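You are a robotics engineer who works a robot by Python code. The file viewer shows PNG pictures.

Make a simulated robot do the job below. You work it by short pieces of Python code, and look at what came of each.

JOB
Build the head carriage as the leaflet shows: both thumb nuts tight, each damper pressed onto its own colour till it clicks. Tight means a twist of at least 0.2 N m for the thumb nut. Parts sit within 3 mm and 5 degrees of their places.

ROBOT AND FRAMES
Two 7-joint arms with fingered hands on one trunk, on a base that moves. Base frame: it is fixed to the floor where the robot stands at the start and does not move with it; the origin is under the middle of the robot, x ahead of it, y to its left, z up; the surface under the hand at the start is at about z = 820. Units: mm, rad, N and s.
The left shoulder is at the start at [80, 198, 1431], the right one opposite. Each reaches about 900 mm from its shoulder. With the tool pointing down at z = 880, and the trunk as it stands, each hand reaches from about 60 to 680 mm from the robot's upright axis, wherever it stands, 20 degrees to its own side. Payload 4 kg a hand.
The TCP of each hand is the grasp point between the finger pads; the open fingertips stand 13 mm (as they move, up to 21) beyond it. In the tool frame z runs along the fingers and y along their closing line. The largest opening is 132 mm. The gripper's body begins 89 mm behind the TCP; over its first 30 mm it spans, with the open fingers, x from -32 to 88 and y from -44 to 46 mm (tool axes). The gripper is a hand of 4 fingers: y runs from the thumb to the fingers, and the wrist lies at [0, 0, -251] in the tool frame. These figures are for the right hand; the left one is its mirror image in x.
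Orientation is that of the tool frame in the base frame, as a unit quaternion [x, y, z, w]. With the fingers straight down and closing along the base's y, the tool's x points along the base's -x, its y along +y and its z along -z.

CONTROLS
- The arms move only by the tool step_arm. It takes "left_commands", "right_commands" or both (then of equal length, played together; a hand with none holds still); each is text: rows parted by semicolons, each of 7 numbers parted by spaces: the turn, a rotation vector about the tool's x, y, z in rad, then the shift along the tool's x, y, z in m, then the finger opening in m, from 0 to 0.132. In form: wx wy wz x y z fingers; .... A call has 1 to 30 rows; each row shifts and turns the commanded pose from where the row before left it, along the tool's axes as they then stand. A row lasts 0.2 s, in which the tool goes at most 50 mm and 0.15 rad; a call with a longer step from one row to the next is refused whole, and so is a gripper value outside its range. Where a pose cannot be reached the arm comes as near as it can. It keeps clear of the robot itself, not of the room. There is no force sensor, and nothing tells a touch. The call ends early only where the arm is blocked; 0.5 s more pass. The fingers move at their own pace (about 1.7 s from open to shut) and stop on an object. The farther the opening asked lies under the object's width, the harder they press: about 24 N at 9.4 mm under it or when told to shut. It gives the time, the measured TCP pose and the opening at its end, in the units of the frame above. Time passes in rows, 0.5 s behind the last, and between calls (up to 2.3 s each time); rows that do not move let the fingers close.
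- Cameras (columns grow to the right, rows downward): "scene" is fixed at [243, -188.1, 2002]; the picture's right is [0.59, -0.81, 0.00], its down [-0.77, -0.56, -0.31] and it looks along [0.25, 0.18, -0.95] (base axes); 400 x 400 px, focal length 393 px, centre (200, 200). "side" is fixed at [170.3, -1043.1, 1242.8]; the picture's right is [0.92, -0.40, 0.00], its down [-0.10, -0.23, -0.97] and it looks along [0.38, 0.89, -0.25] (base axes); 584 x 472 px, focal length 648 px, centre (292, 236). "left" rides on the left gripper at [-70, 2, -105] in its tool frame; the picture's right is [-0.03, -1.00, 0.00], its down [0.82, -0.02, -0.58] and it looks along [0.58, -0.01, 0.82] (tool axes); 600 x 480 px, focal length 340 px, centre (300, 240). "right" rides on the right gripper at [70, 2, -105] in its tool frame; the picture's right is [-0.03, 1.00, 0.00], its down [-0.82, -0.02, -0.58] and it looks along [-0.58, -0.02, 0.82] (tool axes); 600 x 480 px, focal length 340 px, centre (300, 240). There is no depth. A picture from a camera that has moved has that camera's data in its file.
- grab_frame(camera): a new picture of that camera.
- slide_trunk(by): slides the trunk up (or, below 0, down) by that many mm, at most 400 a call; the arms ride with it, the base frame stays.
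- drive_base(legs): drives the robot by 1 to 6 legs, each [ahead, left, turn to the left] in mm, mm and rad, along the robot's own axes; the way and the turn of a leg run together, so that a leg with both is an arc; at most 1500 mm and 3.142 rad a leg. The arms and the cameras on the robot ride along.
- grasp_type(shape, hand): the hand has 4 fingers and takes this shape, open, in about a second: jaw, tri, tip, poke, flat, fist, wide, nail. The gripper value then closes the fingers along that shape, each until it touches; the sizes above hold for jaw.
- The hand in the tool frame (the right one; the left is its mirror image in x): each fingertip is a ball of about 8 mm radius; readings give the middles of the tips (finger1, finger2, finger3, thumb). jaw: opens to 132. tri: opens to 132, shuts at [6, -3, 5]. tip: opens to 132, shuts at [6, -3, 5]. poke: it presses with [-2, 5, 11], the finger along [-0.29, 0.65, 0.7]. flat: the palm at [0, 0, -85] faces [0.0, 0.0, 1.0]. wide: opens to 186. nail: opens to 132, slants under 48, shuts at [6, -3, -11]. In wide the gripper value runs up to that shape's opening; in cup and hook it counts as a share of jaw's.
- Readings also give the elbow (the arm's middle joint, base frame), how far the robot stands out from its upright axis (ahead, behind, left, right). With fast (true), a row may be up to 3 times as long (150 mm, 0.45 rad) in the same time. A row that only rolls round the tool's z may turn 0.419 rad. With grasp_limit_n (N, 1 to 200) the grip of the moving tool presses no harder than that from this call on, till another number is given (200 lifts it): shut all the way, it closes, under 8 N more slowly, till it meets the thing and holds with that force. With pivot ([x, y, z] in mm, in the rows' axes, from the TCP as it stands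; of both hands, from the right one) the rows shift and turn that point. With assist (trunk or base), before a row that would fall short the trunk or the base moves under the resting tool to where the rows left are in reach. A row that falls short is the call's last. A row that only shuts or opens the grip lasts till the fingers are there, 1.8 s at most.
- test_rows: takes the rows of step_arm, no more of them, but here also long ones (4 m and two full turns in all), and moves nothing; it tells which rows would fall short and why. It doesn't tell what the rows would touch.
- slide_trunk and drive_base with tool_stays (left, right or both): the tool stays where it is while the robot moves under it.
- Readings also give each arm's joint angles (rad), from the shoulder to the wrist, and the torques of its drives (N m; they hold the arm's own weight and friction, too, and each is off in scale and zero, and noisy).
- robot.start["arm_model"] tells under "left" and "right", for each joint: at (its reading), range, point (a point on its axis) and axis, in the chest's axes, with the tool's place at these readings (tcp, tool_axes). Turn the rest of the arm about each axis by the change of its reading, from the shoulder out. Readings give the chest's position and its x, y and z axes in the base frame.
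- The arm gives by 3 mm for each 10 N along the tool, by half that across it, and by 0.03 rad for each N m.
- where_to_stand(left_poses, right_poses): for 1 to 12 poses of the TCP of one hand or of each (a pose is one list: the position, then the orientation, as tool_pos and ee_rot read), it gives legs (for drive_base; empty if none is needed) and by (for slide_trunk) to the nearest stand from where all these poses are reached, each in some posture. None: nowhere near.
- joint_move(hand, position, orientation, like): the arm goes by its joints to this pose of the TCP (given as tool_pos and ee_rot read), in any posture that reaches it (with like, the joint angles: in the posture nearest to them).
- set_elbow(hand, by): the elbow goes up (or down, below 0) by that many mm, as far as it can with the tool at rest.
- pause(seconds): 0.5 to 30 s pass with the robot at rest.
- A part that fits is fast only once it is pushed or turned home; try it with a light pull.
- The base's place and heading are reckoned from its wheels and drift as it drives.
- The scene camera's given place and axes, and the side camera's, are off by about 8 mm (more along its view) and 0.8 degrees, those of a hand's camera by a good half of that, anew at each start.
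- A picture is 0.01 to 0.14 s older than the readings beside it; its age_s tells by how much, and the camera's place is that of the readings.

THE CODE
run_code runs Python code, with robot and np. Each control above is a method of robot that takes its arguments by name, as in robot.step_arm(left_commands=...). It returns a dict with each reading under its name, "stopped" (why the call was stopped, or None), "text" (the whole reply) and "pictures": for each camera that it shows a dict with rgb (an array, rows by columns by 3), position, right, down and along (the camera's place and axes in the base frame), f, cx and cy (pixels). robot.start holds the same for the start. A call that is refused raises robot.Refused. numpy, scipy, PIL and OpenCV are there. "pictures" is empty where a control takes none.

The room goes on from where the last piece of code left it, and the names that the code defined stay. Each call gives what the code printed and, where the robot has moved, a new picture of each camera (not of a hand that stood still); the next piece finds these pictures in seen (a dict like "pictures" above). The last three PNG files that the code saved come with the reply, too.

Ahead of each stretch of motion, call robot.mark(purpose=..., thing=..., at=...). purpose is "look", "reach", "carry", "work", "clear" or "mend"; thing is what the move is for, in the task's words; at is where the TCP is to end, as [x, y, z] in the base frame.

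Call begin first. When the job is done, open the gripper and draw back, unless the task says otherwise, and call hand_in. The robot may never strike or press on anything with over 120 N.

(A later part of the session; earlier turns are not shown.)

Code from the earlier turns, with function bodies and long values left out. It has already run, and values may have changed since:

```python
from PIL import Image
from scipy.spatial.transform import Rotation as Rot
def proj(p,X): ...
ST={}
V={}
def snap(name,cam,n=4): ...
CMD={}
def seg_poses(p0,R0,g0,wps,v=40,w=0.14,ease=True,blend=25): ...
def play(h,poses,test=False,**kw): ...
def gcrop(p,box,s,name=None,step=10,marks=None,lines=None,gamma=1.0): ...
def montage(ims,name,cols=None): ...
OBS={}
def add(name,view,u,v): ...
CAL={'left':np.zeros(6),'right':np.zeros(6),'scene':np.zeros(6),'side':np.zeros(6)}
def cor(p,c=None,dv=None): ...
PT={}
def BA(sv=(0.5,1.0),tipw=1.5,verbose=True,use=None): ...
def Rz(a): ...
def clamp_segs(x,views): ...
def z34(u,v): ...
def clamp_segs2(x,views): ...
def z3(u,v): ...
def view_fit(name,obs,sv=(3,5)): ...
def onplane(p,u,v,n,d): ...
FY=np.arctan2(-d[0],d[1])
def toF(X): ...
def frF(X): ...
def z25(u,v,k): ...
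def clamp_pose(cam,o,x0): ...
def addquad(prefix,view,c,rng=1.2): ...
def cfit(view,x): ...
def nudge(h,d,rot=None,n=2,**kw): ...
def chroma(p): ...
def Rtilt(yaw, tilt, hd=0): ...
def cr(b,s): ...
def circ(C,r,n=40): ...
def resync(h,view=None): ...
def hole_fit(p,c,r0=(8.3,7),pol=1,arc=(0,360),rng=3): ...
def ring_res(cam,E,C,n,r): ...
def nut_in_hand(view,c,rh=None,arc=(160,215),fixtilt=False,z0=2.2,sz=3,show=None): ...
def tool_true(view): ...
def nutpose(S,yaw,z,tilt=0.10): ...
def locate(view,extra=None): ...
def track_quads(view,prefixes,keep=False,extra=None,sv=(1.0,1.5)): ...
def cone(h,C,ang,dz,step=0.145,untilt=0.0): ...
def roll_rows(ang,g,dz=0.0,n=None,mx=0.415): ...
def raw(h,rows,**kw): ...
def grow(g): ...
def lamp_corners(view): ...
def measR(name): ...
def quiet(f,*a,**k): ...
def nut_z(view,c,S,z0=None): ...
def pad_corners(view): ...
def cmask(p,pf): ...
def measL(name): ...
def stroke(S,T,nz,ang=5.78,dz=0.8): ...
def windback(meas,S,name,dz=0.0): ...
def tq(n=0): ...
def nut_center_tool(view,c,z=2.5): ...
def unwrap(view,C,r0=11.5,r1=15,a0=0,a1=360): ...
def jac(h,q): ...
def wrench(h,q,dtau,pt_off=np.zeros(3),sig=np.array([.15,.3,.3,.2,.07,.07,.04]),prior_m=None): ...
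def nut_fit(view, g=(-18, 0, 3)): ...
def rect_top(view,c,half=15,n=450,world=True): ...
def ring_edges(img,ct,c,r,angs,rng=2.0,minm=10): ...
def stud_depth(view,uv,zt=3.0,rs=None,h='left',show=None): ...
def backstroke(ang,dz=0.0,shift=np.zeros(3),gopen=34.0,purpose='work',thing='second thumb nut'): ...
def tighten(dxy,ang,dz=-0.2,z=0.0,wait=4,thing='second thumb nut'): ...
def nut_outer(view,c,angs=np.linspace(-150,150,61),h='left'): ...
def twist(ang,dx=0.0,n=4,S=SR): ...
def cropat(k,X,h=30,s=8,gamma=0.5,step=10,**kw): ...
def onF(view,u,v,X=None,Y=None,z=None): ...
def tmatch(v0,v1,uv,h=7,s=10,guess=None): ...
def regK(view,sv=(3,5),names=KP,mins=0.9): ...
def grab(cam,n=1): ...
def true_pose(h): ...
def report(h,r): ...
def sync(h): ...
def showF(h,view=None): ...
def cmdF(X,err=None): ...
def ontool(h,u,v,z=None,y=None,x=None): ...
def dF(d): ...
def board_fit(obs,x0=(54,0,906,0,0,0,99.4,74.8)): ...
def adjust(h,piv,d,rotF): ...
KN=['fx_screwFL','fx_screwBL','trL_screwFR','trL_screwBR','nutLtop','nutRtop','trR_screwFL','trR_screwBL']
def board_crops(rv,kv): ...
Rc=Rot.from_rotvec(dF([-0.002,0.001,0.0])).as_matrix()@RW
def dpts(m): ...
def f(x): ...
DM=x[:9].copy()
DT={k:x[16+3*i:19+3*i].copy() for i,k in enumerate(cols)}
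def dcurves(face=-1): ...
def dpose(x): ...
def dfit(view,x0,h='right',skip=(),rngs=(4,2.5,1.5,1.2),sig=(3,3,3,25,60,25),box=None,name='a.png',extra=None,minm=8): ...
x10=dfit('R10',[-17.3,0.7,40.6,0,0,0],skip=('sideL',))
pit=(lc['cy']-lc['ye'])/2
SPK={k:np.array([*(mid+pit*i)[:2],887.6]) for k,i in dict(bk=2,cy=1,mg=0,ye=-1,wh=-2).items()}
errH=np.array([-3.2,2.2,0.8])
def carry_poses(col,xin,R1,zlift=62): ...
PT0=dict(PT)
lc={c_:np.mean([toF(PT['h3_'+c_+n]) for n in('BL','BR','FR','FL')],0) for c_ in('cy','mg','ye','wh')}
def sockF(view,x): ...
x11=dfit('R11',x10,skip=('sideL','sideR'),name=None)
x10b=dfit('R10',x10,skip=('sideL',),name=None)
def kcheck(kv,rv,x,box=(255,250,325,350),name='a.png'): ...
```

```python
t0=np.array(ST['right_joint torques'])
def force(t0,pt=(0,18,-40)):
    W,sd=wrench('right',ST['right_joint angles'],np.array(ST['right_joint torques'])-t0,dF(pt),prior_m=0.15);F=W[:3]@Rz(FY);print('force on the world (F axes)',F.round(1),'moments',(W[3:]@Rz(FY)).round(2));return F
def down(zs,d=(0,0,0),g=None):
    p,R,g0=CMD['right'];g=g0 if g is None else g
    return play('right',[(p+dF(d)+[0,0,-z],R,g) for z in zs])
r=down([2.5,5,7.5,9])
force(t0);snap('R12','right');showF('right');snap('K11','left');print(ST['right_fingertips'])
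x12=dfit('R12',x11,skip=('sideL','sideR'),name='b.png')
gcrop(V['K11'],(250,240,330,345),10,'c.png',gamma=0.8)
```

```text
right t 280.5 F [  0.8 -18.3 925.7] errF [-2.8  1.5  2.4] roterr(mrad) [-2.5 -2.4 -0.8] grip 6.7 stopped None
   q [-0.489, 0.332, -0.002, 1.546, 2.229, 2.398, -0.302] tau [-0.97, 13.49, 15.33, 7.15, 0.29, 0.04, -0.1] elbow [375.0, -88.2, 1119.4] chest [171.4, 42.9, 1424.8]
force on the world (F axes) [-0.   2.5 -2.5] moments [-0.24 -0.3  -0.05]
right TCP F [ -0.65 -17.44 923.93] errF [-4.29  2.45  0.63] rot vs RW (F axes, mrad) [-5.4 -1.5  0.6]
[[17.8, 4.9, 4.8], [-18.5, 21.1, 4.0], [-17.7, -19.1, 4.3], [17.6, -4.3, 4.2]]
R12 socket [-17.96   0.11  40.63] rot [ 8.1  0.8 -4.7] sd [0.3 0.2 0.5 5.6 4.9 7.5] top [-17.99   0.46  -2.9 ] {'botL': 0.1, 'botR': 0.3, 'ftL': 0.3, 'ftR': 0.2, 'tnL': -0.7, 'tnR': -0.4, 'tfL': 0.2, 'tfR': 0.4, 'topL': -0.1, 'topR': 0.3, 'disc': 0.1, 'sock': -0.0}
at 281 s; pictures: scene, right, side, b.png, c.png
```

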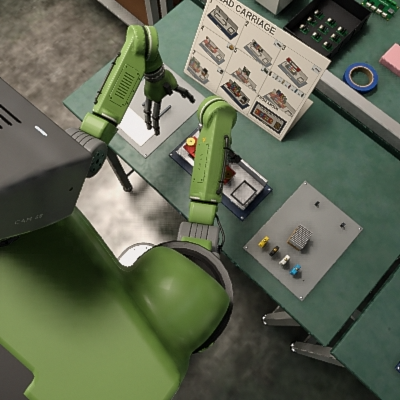

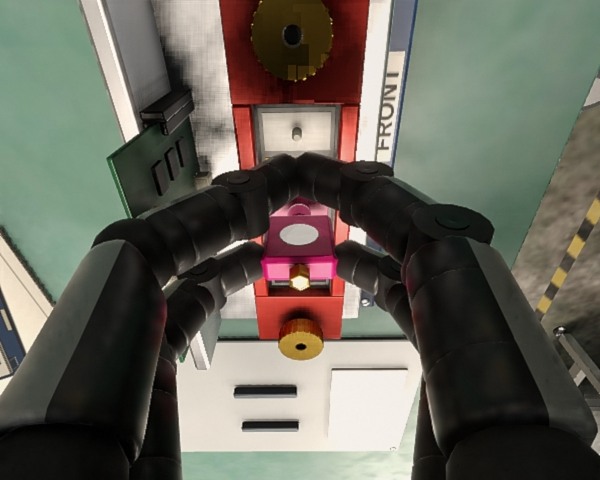

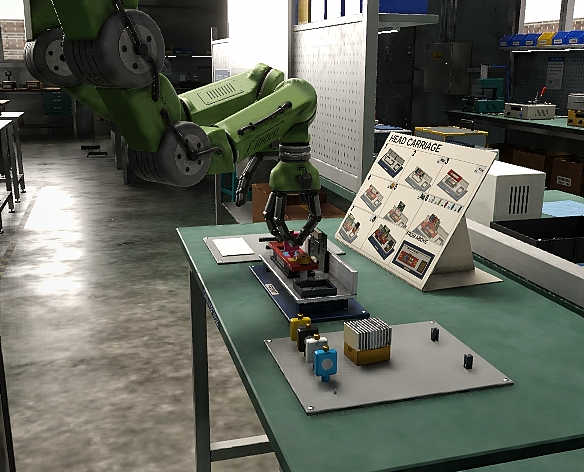

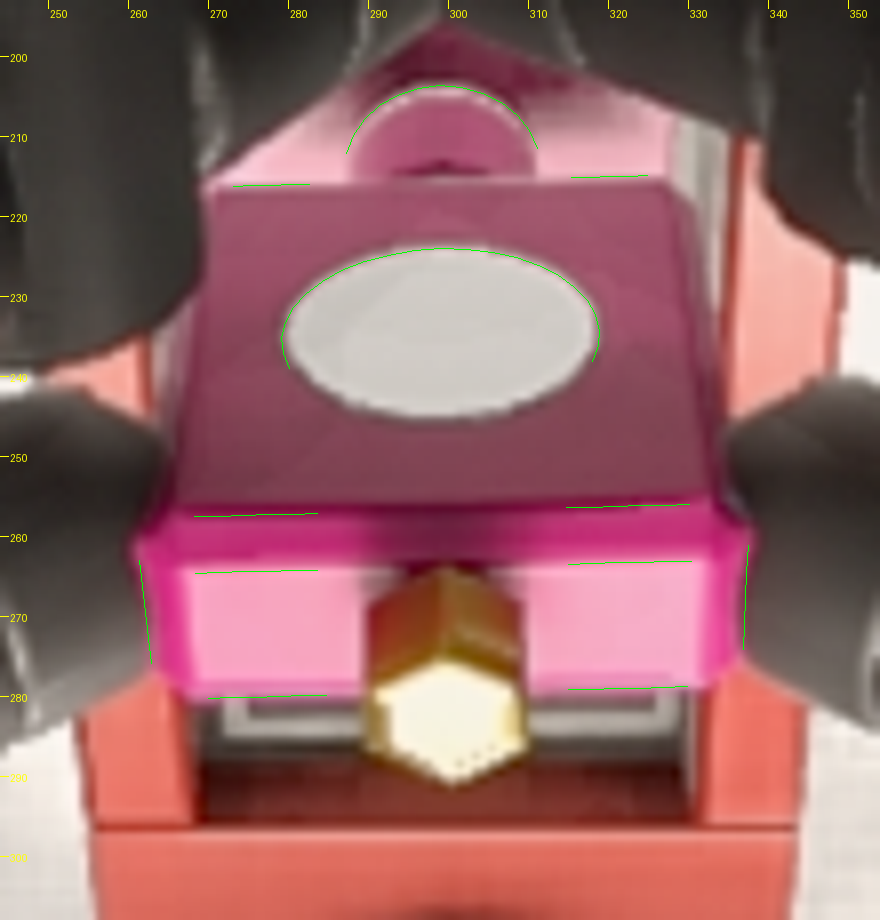

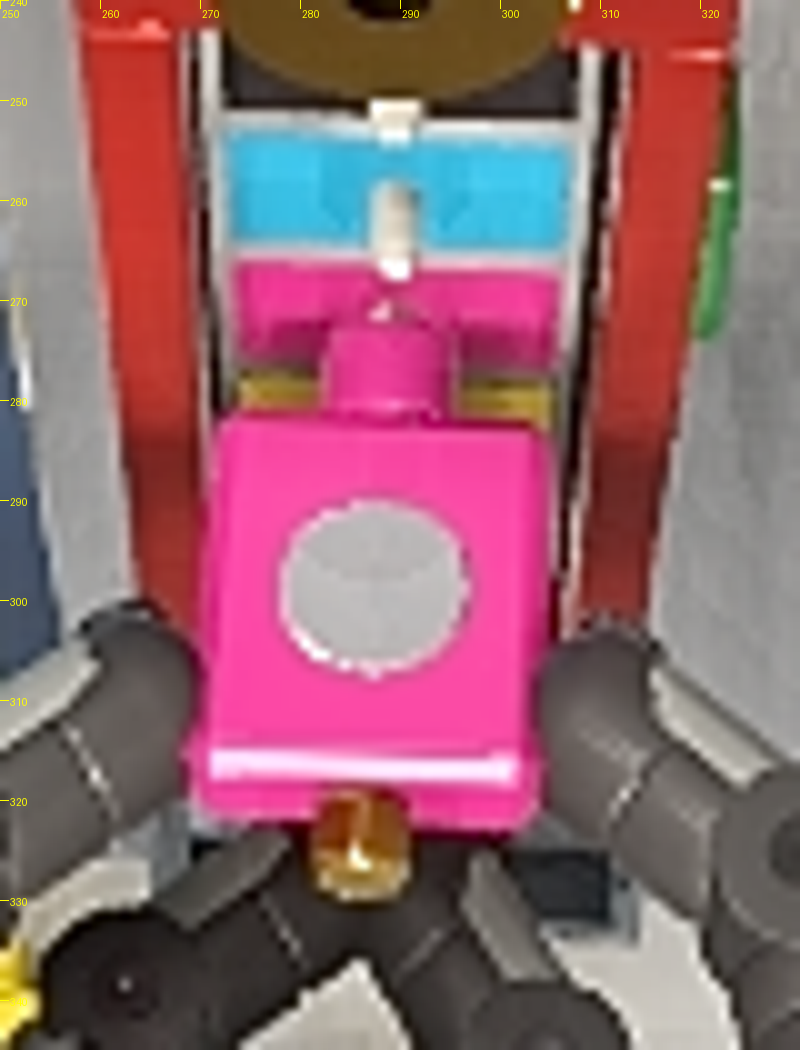

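```python
robot.mark(purpose='work',thing='magenta damper',at=[float(x) for x in frF([0.4,-17.8,920])])
r=down([2.5,5,7.5,10])
force(t0);snap('R13','right');showF('right');snap('K12','left');print(ST['right_fingertips'])
x13=dfit('R13',x12,skip=('sideL','sideR'),name='b.png')
RN=['nutRtop','nutLtop','gR_of','gR_or','h3_whBR','h3_whFR']
def regR(view,ref='R11',names=RN,mins=0.75,sv=(1.0,1.4)):
    o={};V[view].pop('dv',None)
    for k in names:
        g=proj(cor(V[view]),PT[k])
        if not(9<g[0]<591 and 9<g[1]<471): continue
        uv,sc=tmatch(ref,view,proj(cor(V[ref]),PT[k]),h=(11 if k.startswith('nut') else 5),s=5,guess=g)
        if sc>mins:o[k]=uv
    print(list(o));V[view]['dv']=view_fit(view,o,sv=sv);return o
regR('R12');regR('R13');print(sockF('R12',x12),sockF('R13',x13))
gcrop(V['K12'],(250,240,330,345),10,'c.png',gamma=0.8)
```

```text
right t 282.7 F [  0.3 -17.  921.1] errF [-3.3  2.9  7.8] roterr(mrad) [  3.6 -18.3   0.7] grip 7.0 stopped None
   q [-0.49, 0.33, -0.012, 1.546, 2.262, 2.347, -0.269] tau [0.37, 9.49, 9.99, 5.01, 0.21, 0.1, -0.15] elbow [371.0, -90.5, 1116.4] chest [169.0, 42.3, 1425.9]
force on the world (F axes) [ -0.1  -0.4 -10.2] moments [ 0.26 -0.08 -0.  ]
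right TCP F [ -0.87 -17.12 918.36] errF [-4.51  2.77  5.06] rot vs RW (F axes, mrad) [  6.  -13.4   1.4]
[[17.8, 4.9, 4.8], [-18.5, 21.1, 4.0], [-17.7, -19.1, 4.3], [17.6, -4.3, 4.2]]
R13 socket [-17.04   0.12  39.83] rot [11.5 20.9 -5.4] sd [0.2 0.1 0.5 4.  4.6 6.6] top [-17.95   0.62  -3.69] {'botL': 0.2, 'botR': -0.0, 'ftL': 0.3, 'ftR': 0.4, 'tnL': -0.4, 'tnR': -0.2, 'tfL': -0.1, 'tfR': 0.3, 'topL': 0.1, 'topR': -0.0, 'disc': -0.0, 'sock': 0.1}
['nutRtop', 'nutLtop', 'gR_of', 'gR_or', 'h3_whBR', 'h3_whFR']
R12 dv [ 0.52 -0.77  0.75  0.23 -0.01  0.03] res [-0.2 -0.   0.   0.3 -0.3  0.2  0.3 -0.3  0.6  0.1 -0.1 -0.1]
['nutRtop', 'nutLtop', 'gR_or', 'h3_whBR', 'h3_whFR']
R13 dv [ 0.68 -0.65  1.45  0.3  -0.15  0.49] res [-0.3 -0.2  0.1  0.2  0.   0.   0.5  0.2 -0.2 -0.2]
(array([ -0.11,  -0.37, 883.97]), array([-5.94, -9.56,  5.32])) (array([  0.24,  -0.38, 880.1 ]), array([-14.72, -24.97,   7.03]))
at 284 s; pictures: scene, right, side, b.png, c.png
```

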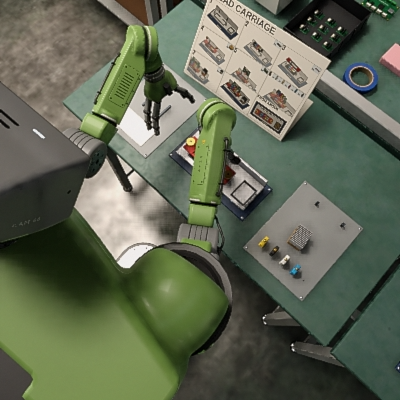

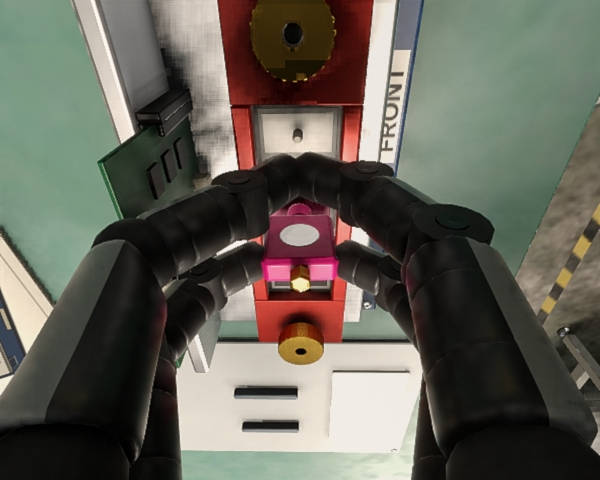

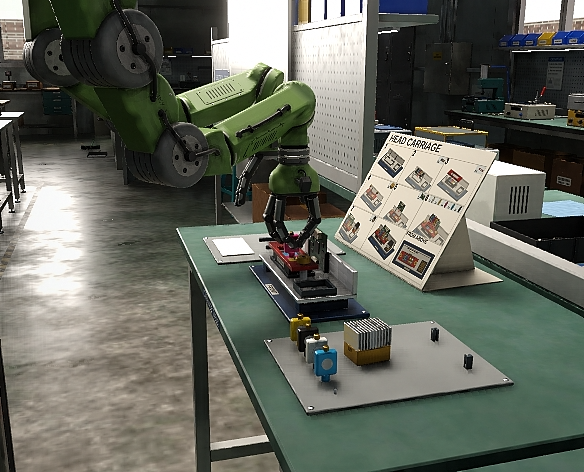

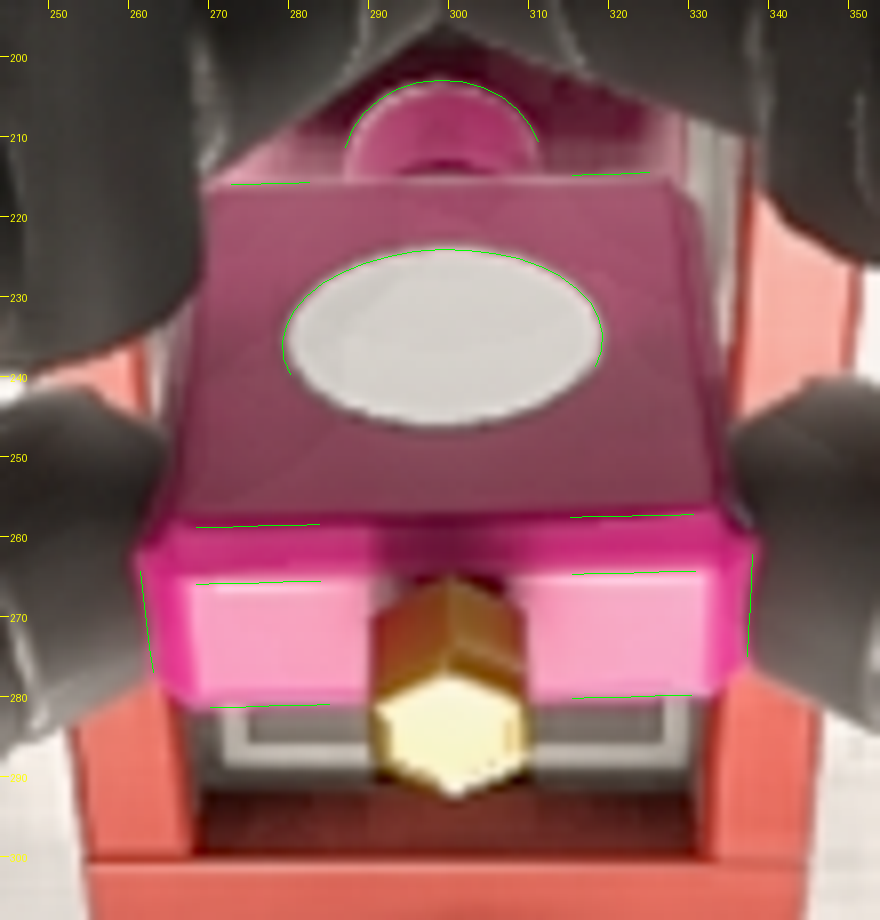

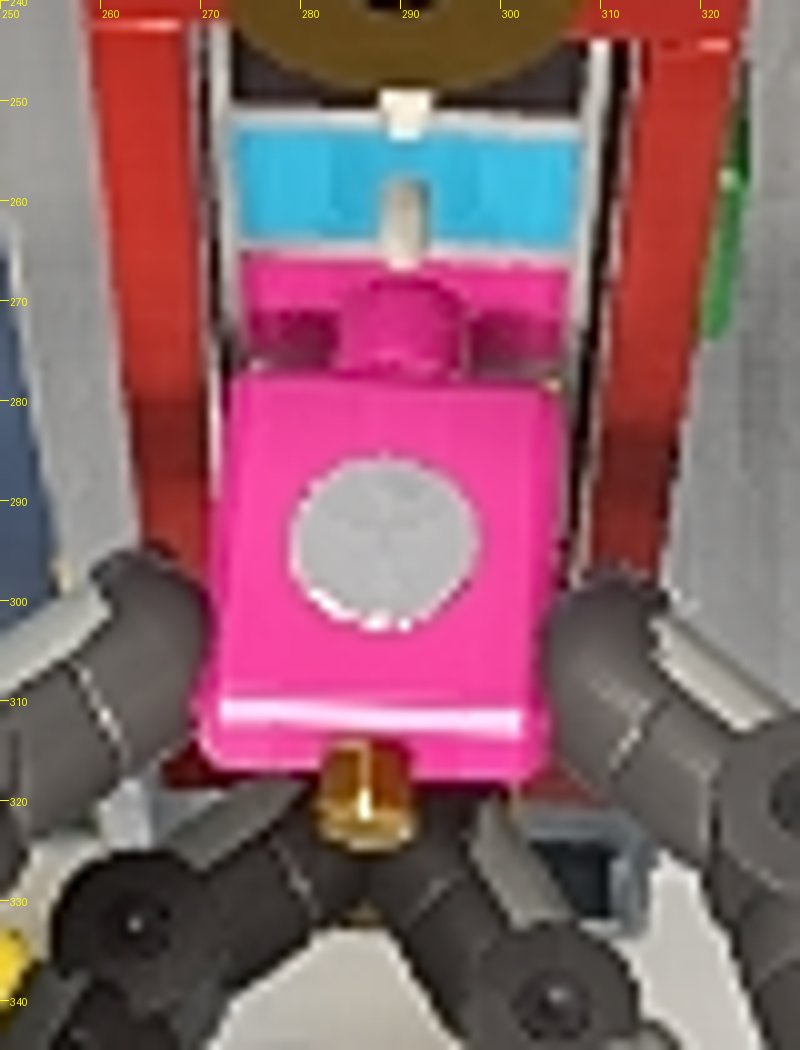

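```python
r=down([2,4],d=(0.6,0,0))
force(t0);snap('R14','right');showF('right');snap('K13','left');print(ST['right_fingertips'])
x14=dfit('R14',x13,skip=('sideL','sideR'),name=None)
regR('R14');print(sockF('R14',x14))
montage([gcrop(V[k],(255,245,325,330),7,gamma=0.8) for k in('K12','K13')],'c.png')
```

```text
right t 286.1 F [  0.2 -18.4 919.7] errF [-4.   1.5 10.4] roterr(mrad) [  7.8 -20.    2. ] grip 6.9 stopped None
   q [-0.487, 0.332, -0.016, 1.543, 2.278, 2.332, -0.26] tau [-0.03, 7.43, 7.14, 2.92, -0.04, -1.09, -0.18] elbow [371.9, -88.4, 1119.4] chest [167.7, 42.8, 1425.3]
force on the world (F axes) [  5.    3.8 -22.7] moments [ 0.14 -0.24  0.12]
right TCP F [ -0.39 -16.69 919.6 ] errF [-4.62  3.2  10.3 ] rot vs RW (F axes, mrad) [ 12.  -19.7   4.2]
[[17.8, 4.9, 4.8], [-18.1, 21.2, 3.9], [-18.5, -17.7, 3.5], [17.6, -4.3, 4.2]]
R14 socket [-16.59   0.69  39.02] rot [ 9.9 25.7 -7.7] sd [0.2 0.1 0.4 4.  4.3 6.2] top [-17.71   1.13  -4.49] {'botL': 0.2, 'botR': -0.1, 'ftL': 0.3, 'ftR': 0.5, 'tnL': -1.0, 'tnR': -0.2, 'tfL': -0.0, 'tfR': 0.1, 'topL': 0.1, 'topR': -0.2, 'disc': 0.0, 'sock': -0.0}
['nutRtop', 'nutLtop', 'gR_of', 'gR_or', 'h3_whBR', 'h3_whFR']
R14 dv [ 0.5  -0.97 -0.29  0.06  0.   -0.19] res [-0.1 -0.1  0.   0.1 -0.5  0.2  0.4 -0.5  0.7  0.1 -0.5  0.2]
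(array([  0.24,  -0.55, 880.58]), array([-13.85, -29.59,  11.37]))
at 287 s; pictures: scene, side, c.png
```

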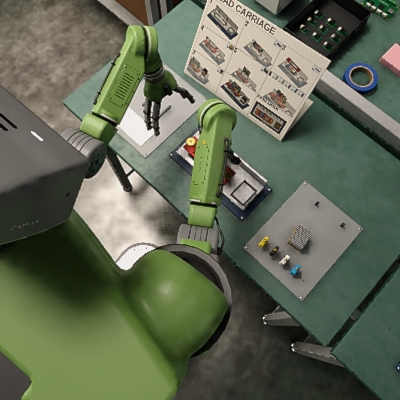

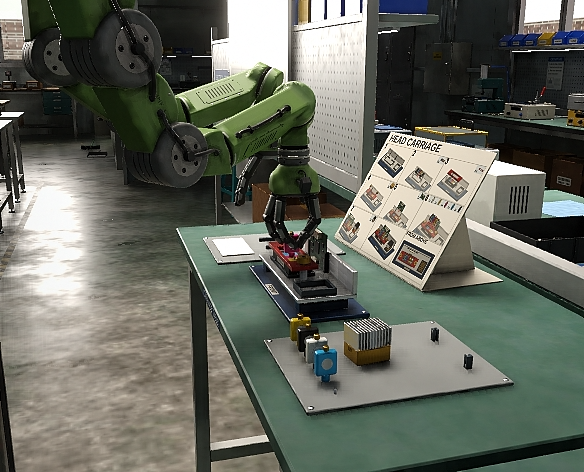

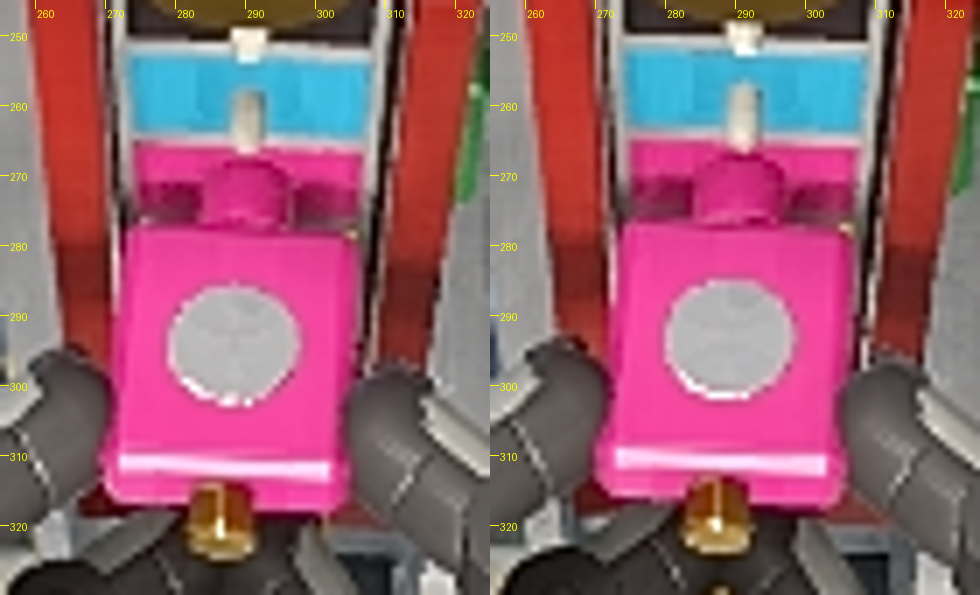

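```python
r=down([-4,-8,-11,-12.5],d=(-0.6,0,0))
force(t0);snap('R15','right');showF('right');snap('K14','left');print(ST['right_fingertips'])
x15=dfit('R15',x13,skip=('sideL','sideR'),name=None)
regR('R15');print(sockF('R15',x15))
montage([gcrop(V[k],(255,245,325,330),7,gamma=0.8) for k in('K12','K14')],'c.png')
```

```text
right t 290.1 F [ -0.7 -18.7 920.6] errF [-4.4  1.2 -1.2] roterr(mrad) [-5.5 -5.   0.7] grip 6.6 stopped None
   q [-0.492, 0.33, -0.002, 1.543, 2.238, 2.381, -0.29] tau [-0.69, 18.23, 18.8, 8.86, -0.09, 0.16, -0.12] elbow [371.0, -87.6, 1117.8] chest [171.3, 43.0, 1425.7]
force on the world (F axes) [-0.2  1.3  7.2] moments [-0.57 -0.12 -0.05]
right TCP F [  0.71 -17.91 919.52] errF [-2.93  1.98 -2.28] rot vs RW (F axes, mrad) [-8.4 -2.8  0.7]
[[17.8, 4.9, 4.8], [-18.4, 19.2, 4.3], [-17.9, -19.5, 4.6], [17.6, -4.3, 4.2]]
R15 socket [-17.54  -0.13  40.98] rot [22.1 12.3 -9.8] sd [0.3 0.1 0.6 5.  5.1 6.9] top [-18.07   0.83  -2.53] {'botL': 0.4, 'botR': -0.2, 'ftL': 0.1, 'ftR': 0.3, 'tnL': -0.8, 'tnR': -0.2, 'tfL': 0.3, 'tfR': 0.6, 'topL': -0.3, 'topR': 0.8, 'disc': 0.0, 'sock': 0.1}
['nutRtop', 'nutLtop', 'gR_of', 'gR_or', 'h3_whBR', 'h3_whFR']
R15 dv [-0.68  0.21  1.9   0.45  0.19  0.63] res [-0.2 -0.   0.2  0.2 -0.6  0.   0.4 -0.   0.5  0.1 -0.1 -0.2]
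(array([  0.16,  -0.51, 880.34]), array([-20.18, -24.72,  11.15]))
at 291 s; pictures: scene, side, c.png
```

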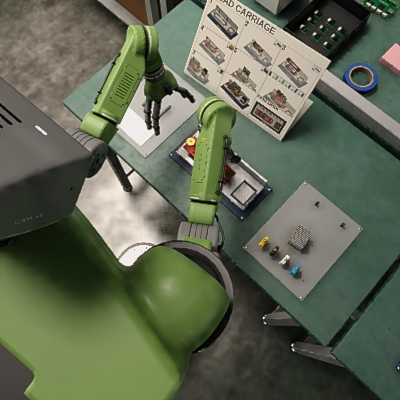

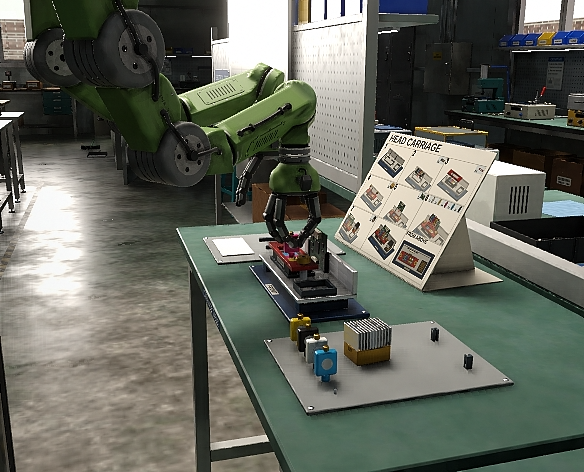

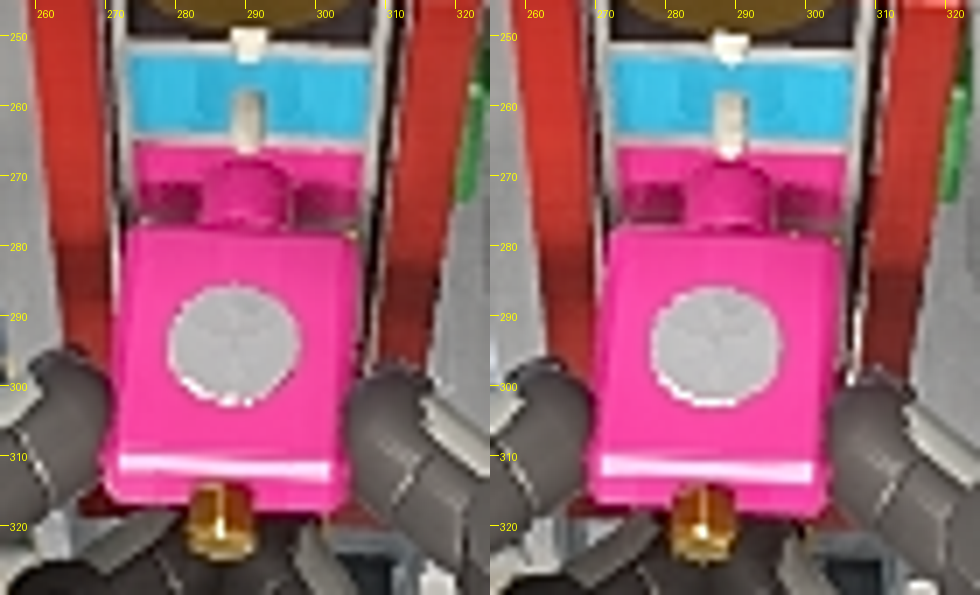

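```python
montage([gcrop(V[k],(290,285,375,360),9,gamma=0.8) for k in('K13','K14')],'a.png')
for k in('K10','K13','K14'): regK(k,sv=(2,4),names=['fx_screwFL','fx_screwBL','trL_screwFR','trL_screwBR','nutLtop','gL_of','trR_screwFL','trR_screwBL'],mins=0.8)
print('knuckle K10',onF('K10',331.8,335.5,Y=9.5).round(1),'ball',onF('K10',310,319.5,Y=0).round(1))
regK('K9',sv=(2,4),names=KN)
print('conn',onF('K9',341.7,309.8,Y=26).round(1),onF('K9',341.7,296.3,Y=26).round(1),onF('K9',336,337.5,Y=-26).round(1))
```

```text
K10 dv [ 0.91  0.71 -0.66 -2.06 -2.49 -0.21] res [-0.1 -0.1  0.1 -0.   0.  -0.1 -0.1  0.1 -0.1  0.   0.3  0.2  0.   0. ]
K13 dv [ 0.02  0.62 -1.28 -0.65 -1.12 -0.64] res [ 0.2 -0.1 -0.1 -0.  -0.1 -0.1 -0.   0.2 -0.  -0.1  0.1  0.1  0.2 -0. ]
K14 dv [-0.56 -0.62 -1.16 -1.57 -0.84 -0.06] res [ 0.  -0.1 -0.3  0.1 -0.  -0.2 -0.1  0.1  0.1  0.   0.3  0.   0.1  0.1]
knuckle K10 [ 36.1   9.5 943. ] ball [ 19.3   0.  925.8]
K9 dv [ 1.27 -0.02 -2.42 -0.8  -1.45  0.73] res [ 0.1 -0.1 -0.1 -0.   0.1  0.  -0.   0.   0.1  0.1 -0.   0. ]
conn [ 42.5  26.  929.3] [ 43.1  26.  917.6] [ 43.7 -26.  931. ]
at 291 s; pictures: a.png
```

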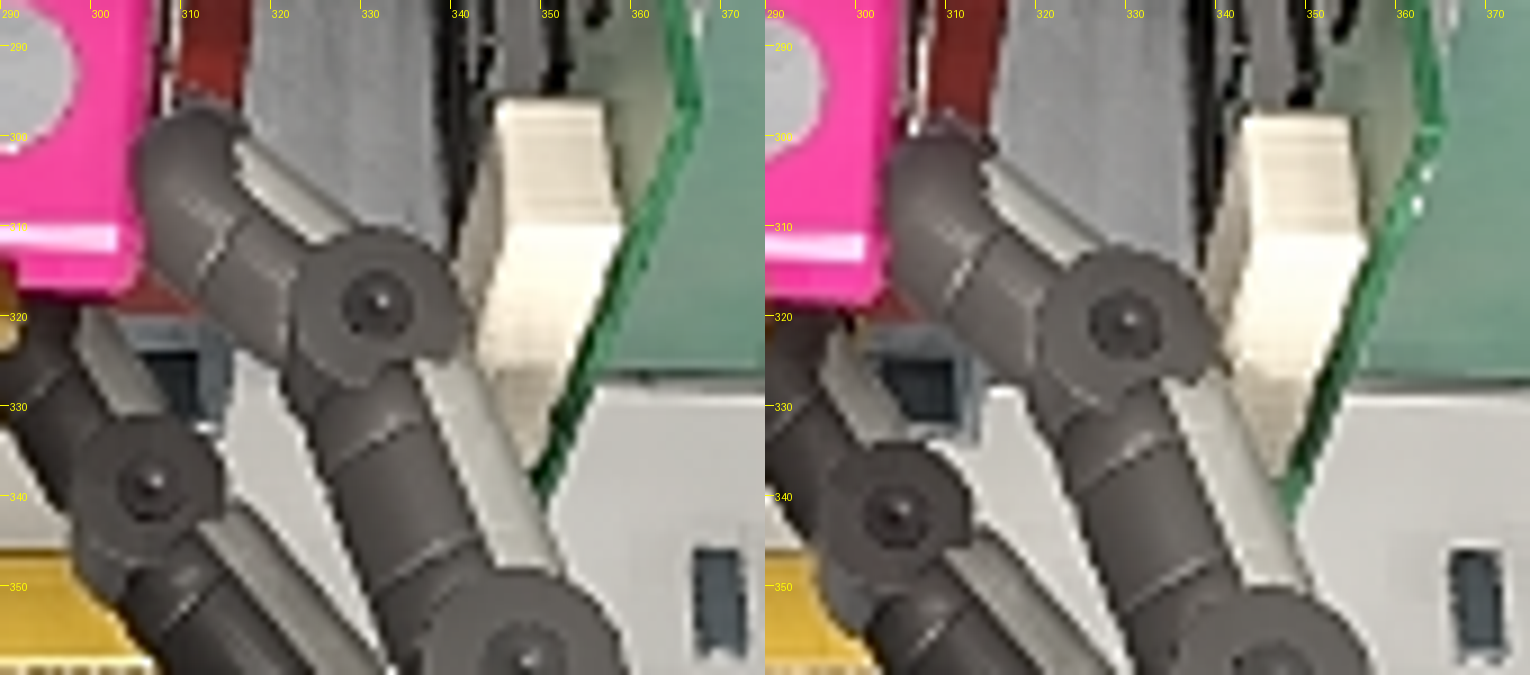

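```python
errT=np.array([-3.3,1.6,1.6])
def release_and_reach(prev,col,name,Rn=None,pair=-17.9,via=None):
    p,R,g=CMD['right'];Rn=Rc if Rn is None else Rn
    robot.mark(purpose='clear',thing=prev,at=[float(x) for x in p+dF(errH)+[0,0,30]])
    p1=p+dF([-1.3,0,0])
    play('right',[(p+dF([-0.3,0,-0.5]),R,30.0),(p1,R,34.0),(p1+[0,0,4],R,34.0)])
    p,R,g=CMD['right']
    tt=frF([DT[col][0]-0.4,DT[col][1],869.3])-Rn@np.array([pair,0,0]);tg=tt-dF(errT)
    ps=seg_poses(p,R,g,[(p+[0,0,22],R,35.0,14),(p+[0,0,38]+dF([-4,-14,0]),R,38.0,24),(p+dF([-25,-130,36]),Rn,44.0,40),(tg+[0,0,48]+dF([5,20,0]),Rn,44.0,40),(tg+[0,0,25],Rn,44.0,16),(tg,Rn,44.0,10)],40,0.14)
    robot.mark(purpose='reach',thing=name,at=[float(x) for x in tt])
    return play('right',ps)
r=release_and_reach('magenta damper','cy','cyan damper')
snap('R16','right');showF('right');snap('K15','left');print(ST['right_fingertips'])
x16=dfit('R16',[-17.9,0,43.5,0,0,0],name='b.png')
gcrop(V['K15'],(240,230,380,350),8,'c.png',gamma=0.8)
```

```text
right t 292.8 F [ -2.3 -17.4 928.2] errF [-4.7  2.5  2.4] roterr(mrad) [-2.6 -5.2  0.7] grip 34.8 stopped None
   q [-0.49, 0.325, 0.009, 1.553, 2.218, 2.412, -0.312] tau [0.3, 14.27, 15.82, 6.64, -0.34, -0.27, -0.1] elbow [371.0, -87.6, 1117.8] chest [171.1, 42.6, 1425.6]
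right t 297.4 F [ -71.2 -428.3  869.2] errF [-3.3  0.7  1.5] roterr(mrad) [-1.  -1.1  0.7] grip 43.5 stopped None
   q [0.6, -0.119, 0.183, 1.702, 2.361, 2.201, -1.26] tau [-0.28, 7.94, 13.16, 6.6, 0.15, 0.16, -0.14] elbow [266.2, -173.1, 1099.0] chest [170.5, 41.8, 1429.2]
right TCP F [ -70.83 -427.43  868.62] errF [-2.96  1.59  0.88] rot vs RW (F axes, mrad) [-1.2 -0.1 -0.7]
[[17.9, 29.3, 5.2], [-18.0, 30.2, 6.3], [-18.2, -30.1, 5.9], [17.6, -30.9, 5.4]]
R16 socket [-18.14  -0.34  43.09] rot [-1.9  7.9  7.1] sd [0.2 0.1 0.3 4.4 3.7 6.4] top [-18.49  -0.42  -0.44] {'botL': 0.2, 'botR': -0.1, 'sideL': 0.0, 'sideR': 0.1, 'ftL': 0.8, 'ftR': 0.2, 'tnL': -0.3, 'tnR': -0.1, 'tfL': 0.7, 'tfR': 1.3, 'topL': -0.1, 'topR': -0.1, 'disc': 0.2, 'sock': 0.2}
at 297 s; pictures: scene, right, side, b.png, c.png
```

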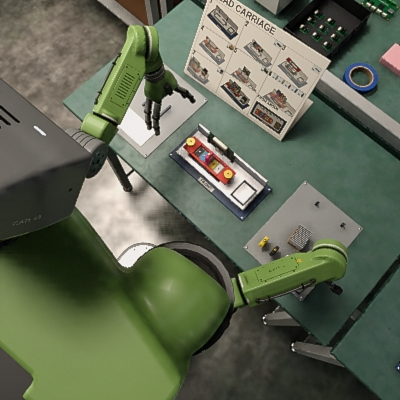

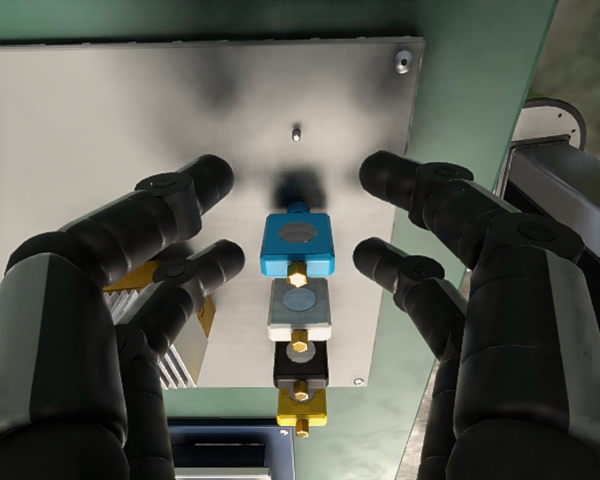

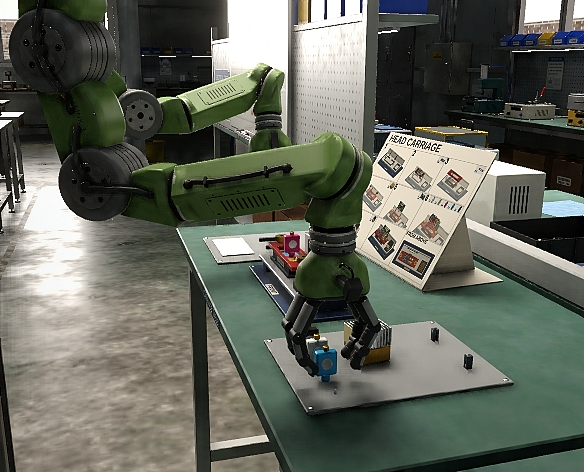

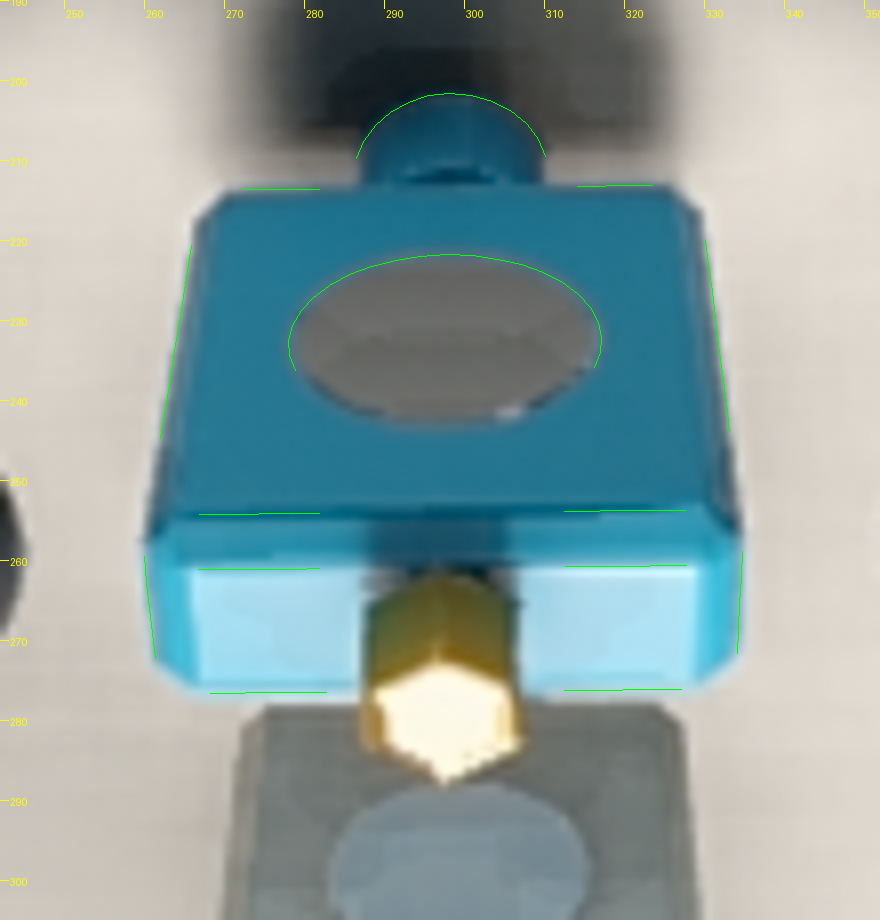

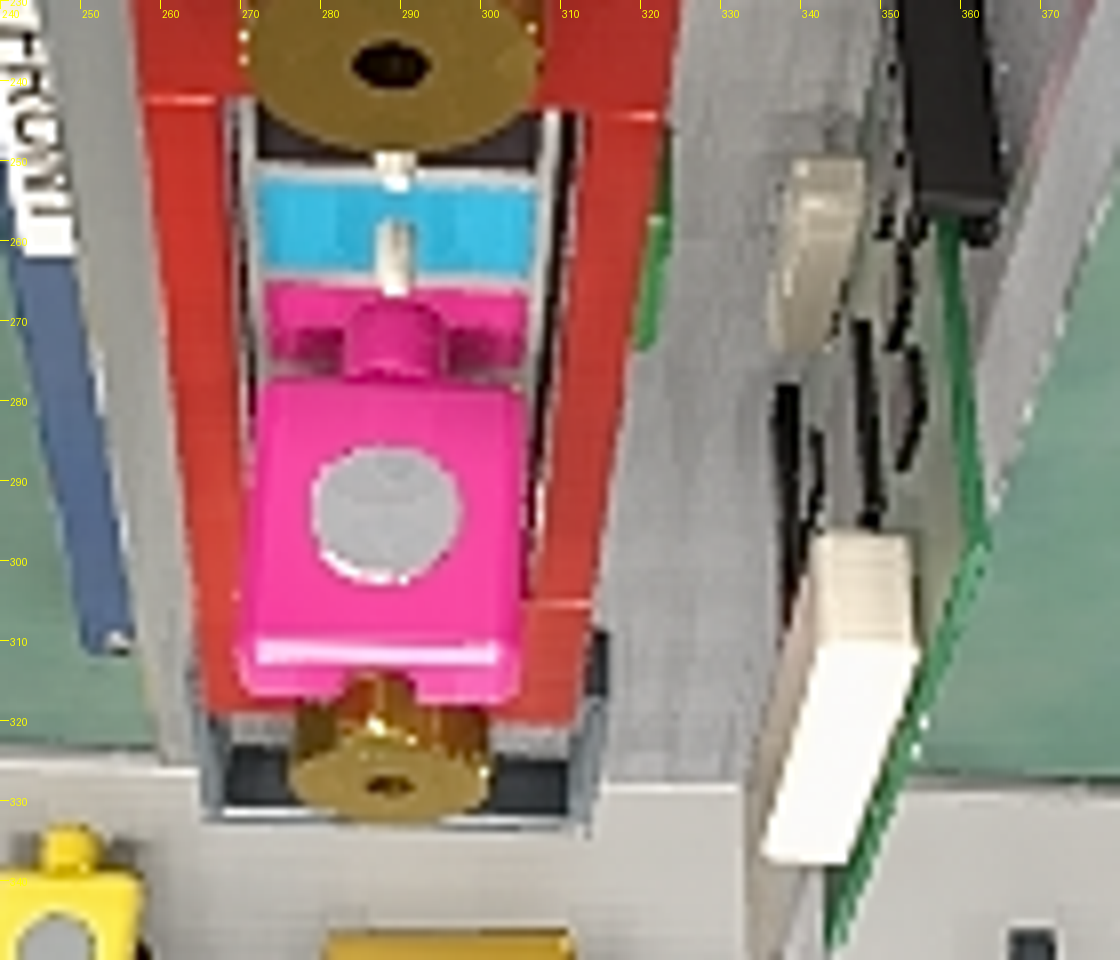

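```python
def pinch(view,d=(0,0,0),x0=None,skip=('sideL',)):
    p,R,g=CMD['right'];p1=p+dF(d)
    play('right',[(p1,R,36.0),(p1,R,0.0),(p1,R,0.0)])
    snap(view,'right');showF('right');print(ST['right_fingertips'])
    return dfit(view,x0,skip=skip,name='b.png')
x17=pinch('R17',(0,-1.0,0),x16+[-1,0.5,-0.5,0,0,0])
```

```text
right t 302.9 F [ -71.2 -428.3  869.2] errF [-3.3  1.7  1.5] roterr(mrad) [-1.  -1.1  0.7] grip 6.0 stopped None
   q [0.6, -0.119, 0.183, 1.703, 2.361, 2.201, -1.26] tau [-0.3, 8.45, 12.96, 6.9, 0.08, 0.12, -0.12] elbow [266.2, -173.1, 1099.0] chest [170.5, 41.8, 1429.2]
right TCP F [ -70.93 -427.35  868.61] errF [-3.06  2.67  0.88] rot vs RW (F axes, mrad) [-1.2 -0.2 -0.8]
[[17.7, 6.0, 4.8], [-18.2, 19.9, 3.9], [-18.1, -20.3, 4.3], [17.8, -3.9, 3.7]]
R17 socket [-18.33   0.26  42.5 ] rot [-7.9 19.3 -3.5] sd [0.3 0.1 0.6 5.3 4.9 7.2] top [-19.17  -0.09  -1.02] {'botL': 0.2, 'botR': 0.2, 'sideR': -0.0, 'ftL': 0.4, 'ftR': 0.0, 'tnL': -0.7, 'tnR': -0.3, 'tfL': 0.3, 'tfR': 0.7, 'topL': -0.7, 'topR': 1.1, 'disc': 0.2, 'sock': 0.1}
at 303 s; pictures: scene, right, side, b.png
```

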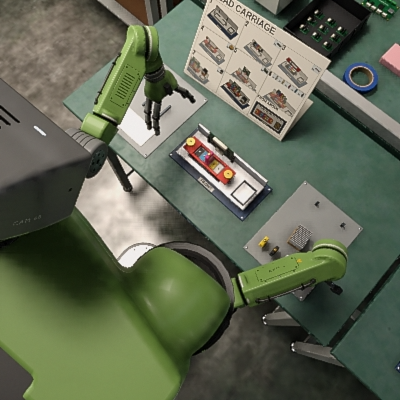

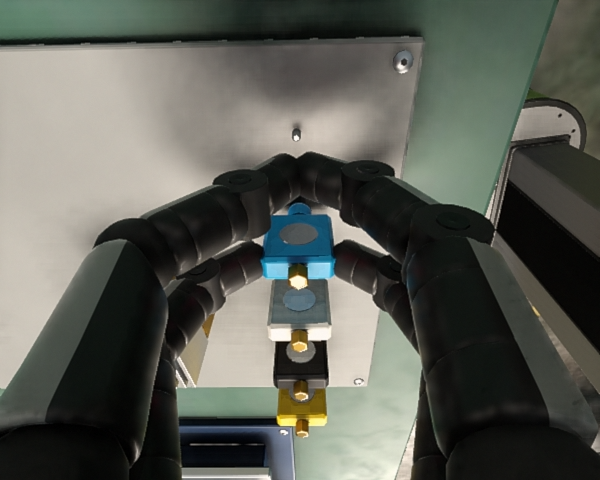

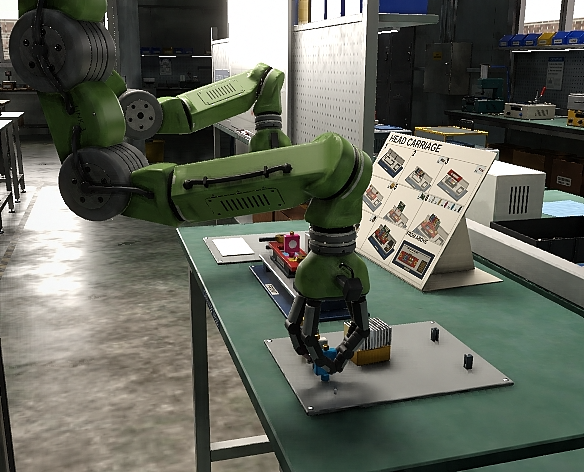

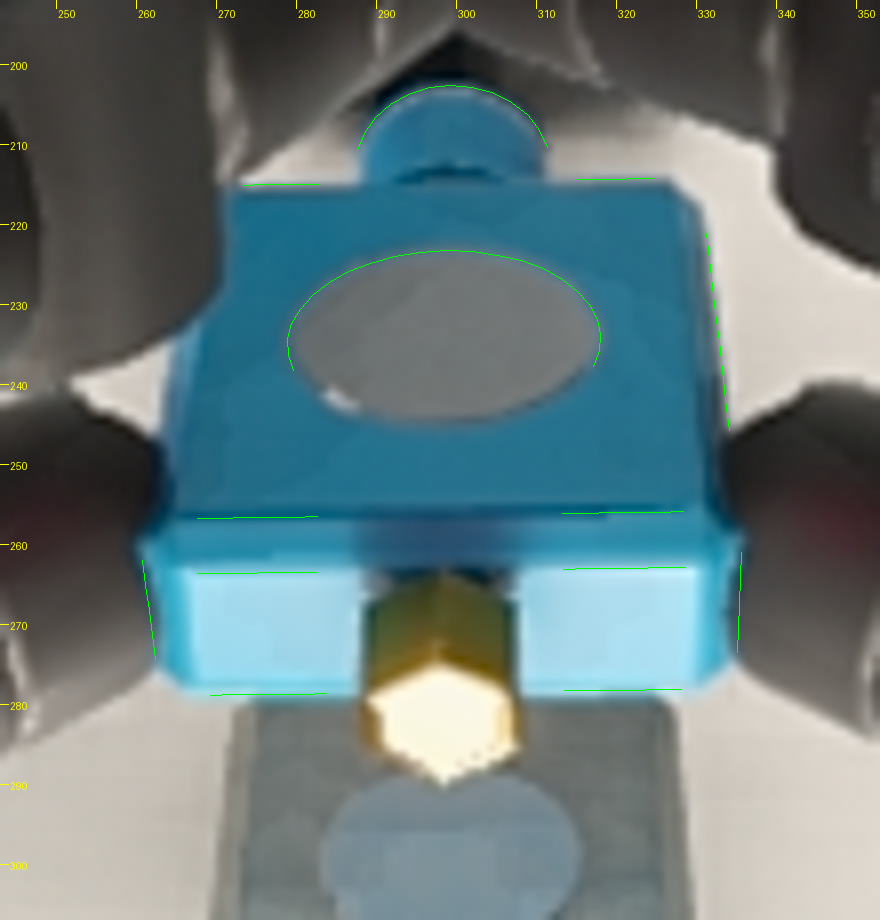

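```python
errH=np.array([-2.9,2.3,1.4])
SPK={k:np.array([x_,y_,887.6]) for k,(x_,y_) in dict(bk=(0.3,39.72),cy=(0.27,19.85),mg=(0.24,-0.03),ye=(0.18,-19.92),wh=(0.1,-39.8)).items()}
def carry_over(col,xin,R1,zlift=62,ztop=58,show=True):
    p,R,g=CMD['right']
    hov=frF(SPK[col]+[0,0,5.0]-errH)-R1@np.array(xin[:3])
    wps=[(p+[0,0,16],R,g,9),(p+[0,0,zlift]+dF([0,4,0]),R,g,24),(hov+dF([-8,-75,ztop]),R1,g,38),(hov+dF([0,0,ztop]),R1,g,22),(hov+[0,0,14],R1,g,16),(hov,R1,g,8)]
    ps=seg_poses(p,R,g,wps,38,0.14)
    if show:
        for q in ps: print('socket',(toF(q[0]+q[1]@np.array(xin[:3]))+errH).round(1))
    return ps
ps=carry_over('cy',x17,CMD['right'][1])
```

```text
socket [ -71.1 -409.5  829.5]
socket [ -71.1 -409.4  838.2]
socket [ -71.1 -408.5  853.9]
socket [ -70.8 -405.   875.7]
socket [ -67.6 -386.2  890.8]
socket [ -61.3 -351.7  898.1]
socket [ -54.8 -315.5  904.5]
socket [ -48.2 -279.2  910.9]
socket [ -41.7 -243.   917.4]
socket [ -35.1 -206.8  923.8]
socket [ -28.6 -170.6  930.2]
socket [ -22.  -134.3  936.6]
socket [-15.5 -98.1 943. ]
socket [ -9.6 -64.  948.5]
socket [ -5.9 -37.7 950.6]
socket [ -3.6 -16.1 950.6]
socket [ -1.3   5.  950.4]
socket [  0.1  17.8 944. ]
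socket [  0.3  19.8 929.7]
socket [  0.3  19.8 914.4]
socket [  0.3  19.8 902.8]
socket [  0.3  19.8 895.2]
socket [  0.3  19.8 892.6]
at 303 s; pictures: none, as the robot has not moved
```

```python
ps=carry_over('cy',x17,CMD['right'][1],ztop=52,show=False)
robot.mark(purpose='carry',thing='cyan damper',at=[float(x) for x in frF([0.4,1.6,922.5])])
r=play('right',ps)
snap('R18','right');showF('right');snap('K16','left');t0=np.array(ST['right_joint torques'])
Image.fromarray(V['R18']['rgb']).resize((1200,960),Image.BICUBIC).save('a.png')
x18=dfit('R18',x17,skip=('sideL','sideR','sock','botL','botR'),name='b.png',rngs=(2,1.5,1.2),sig=(1,1,1,15,20,15))
regR('R18');print(sockF('R18',x18),sockF('R18',x17))
KN2=['fx_screwFL','fx_screwBL','trL_screwFR','trL_screwBR','nutLtop','gL_of','trR_screwFL','trR_screwBL']
regK('K16',sv=(2,4),names=KN2,mins=0.8);kcheck('K16','R18',x17,box=(255,240,325,340),name='c.png')
```

```text
right t 308.5 F [ -0.6   1.1 935.4] errF [-4.   1.8  1.7] roterr(mrad) [-1.  -1.1  0.7] grip 6.0 stopped None
   q [-0.524, 0.337, 0.065, 1.478, 2.227, 2.4, -0.269] tau [0.49, 15.08, 16.17, 6.95, 0.03, 0.31, -0.17] elbow [380.8, -82.0, 1129.8] chest [170.2, 43.5, 1429.5]
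right TCP F [ -1.19   2.23 934.7 ] errF [-4.65  2.92  0.97] rot vs RW (F axes, mrad) [-2.8 -0.2  0.9]
R18 socket [-18.78   0.14  42.54] rot [-9.7  7.4 -7.9] sd [ 0.6  0.3  0.7  9.6 13.3  9.2] top [-19.1   -0.28  -0.99] {'ftL': 0.1, 'ftR': -0.1, 'tnL': -0.8, 'tnR': -0.1, 'tfL': 0.5, 'tfR': 0.6, 'topL': -1.0, 'topR': 1.0, 'disc': -0.2}
['nutLtop', 'h3_whBR', 'h3_whFR']
R18 dv [ 0.5  -0.87  0.36 -0.09 -0.19  0.08] res [ 0.2  0.1 -0.  -0.8 -0.2  0.4]
(array([ -0.71,  20.08, 892.47]), array([-10.26,   9.28,   8.86])) (array([ -0.83,  19.63, 892.51]), array([-22.19,   7.5 ,   4.54]))
K16 dv [ 1.58  0.62 -2.17 -0.29 -0.78 -1.68] res [ 0.   0.   0.2 -0.1 -0.1 -0.2 -0.2  0.1  0.1  0.   0.1  0.1]
at 309 s; pictures: scene, right, side, a.png, b.png, c.png
```

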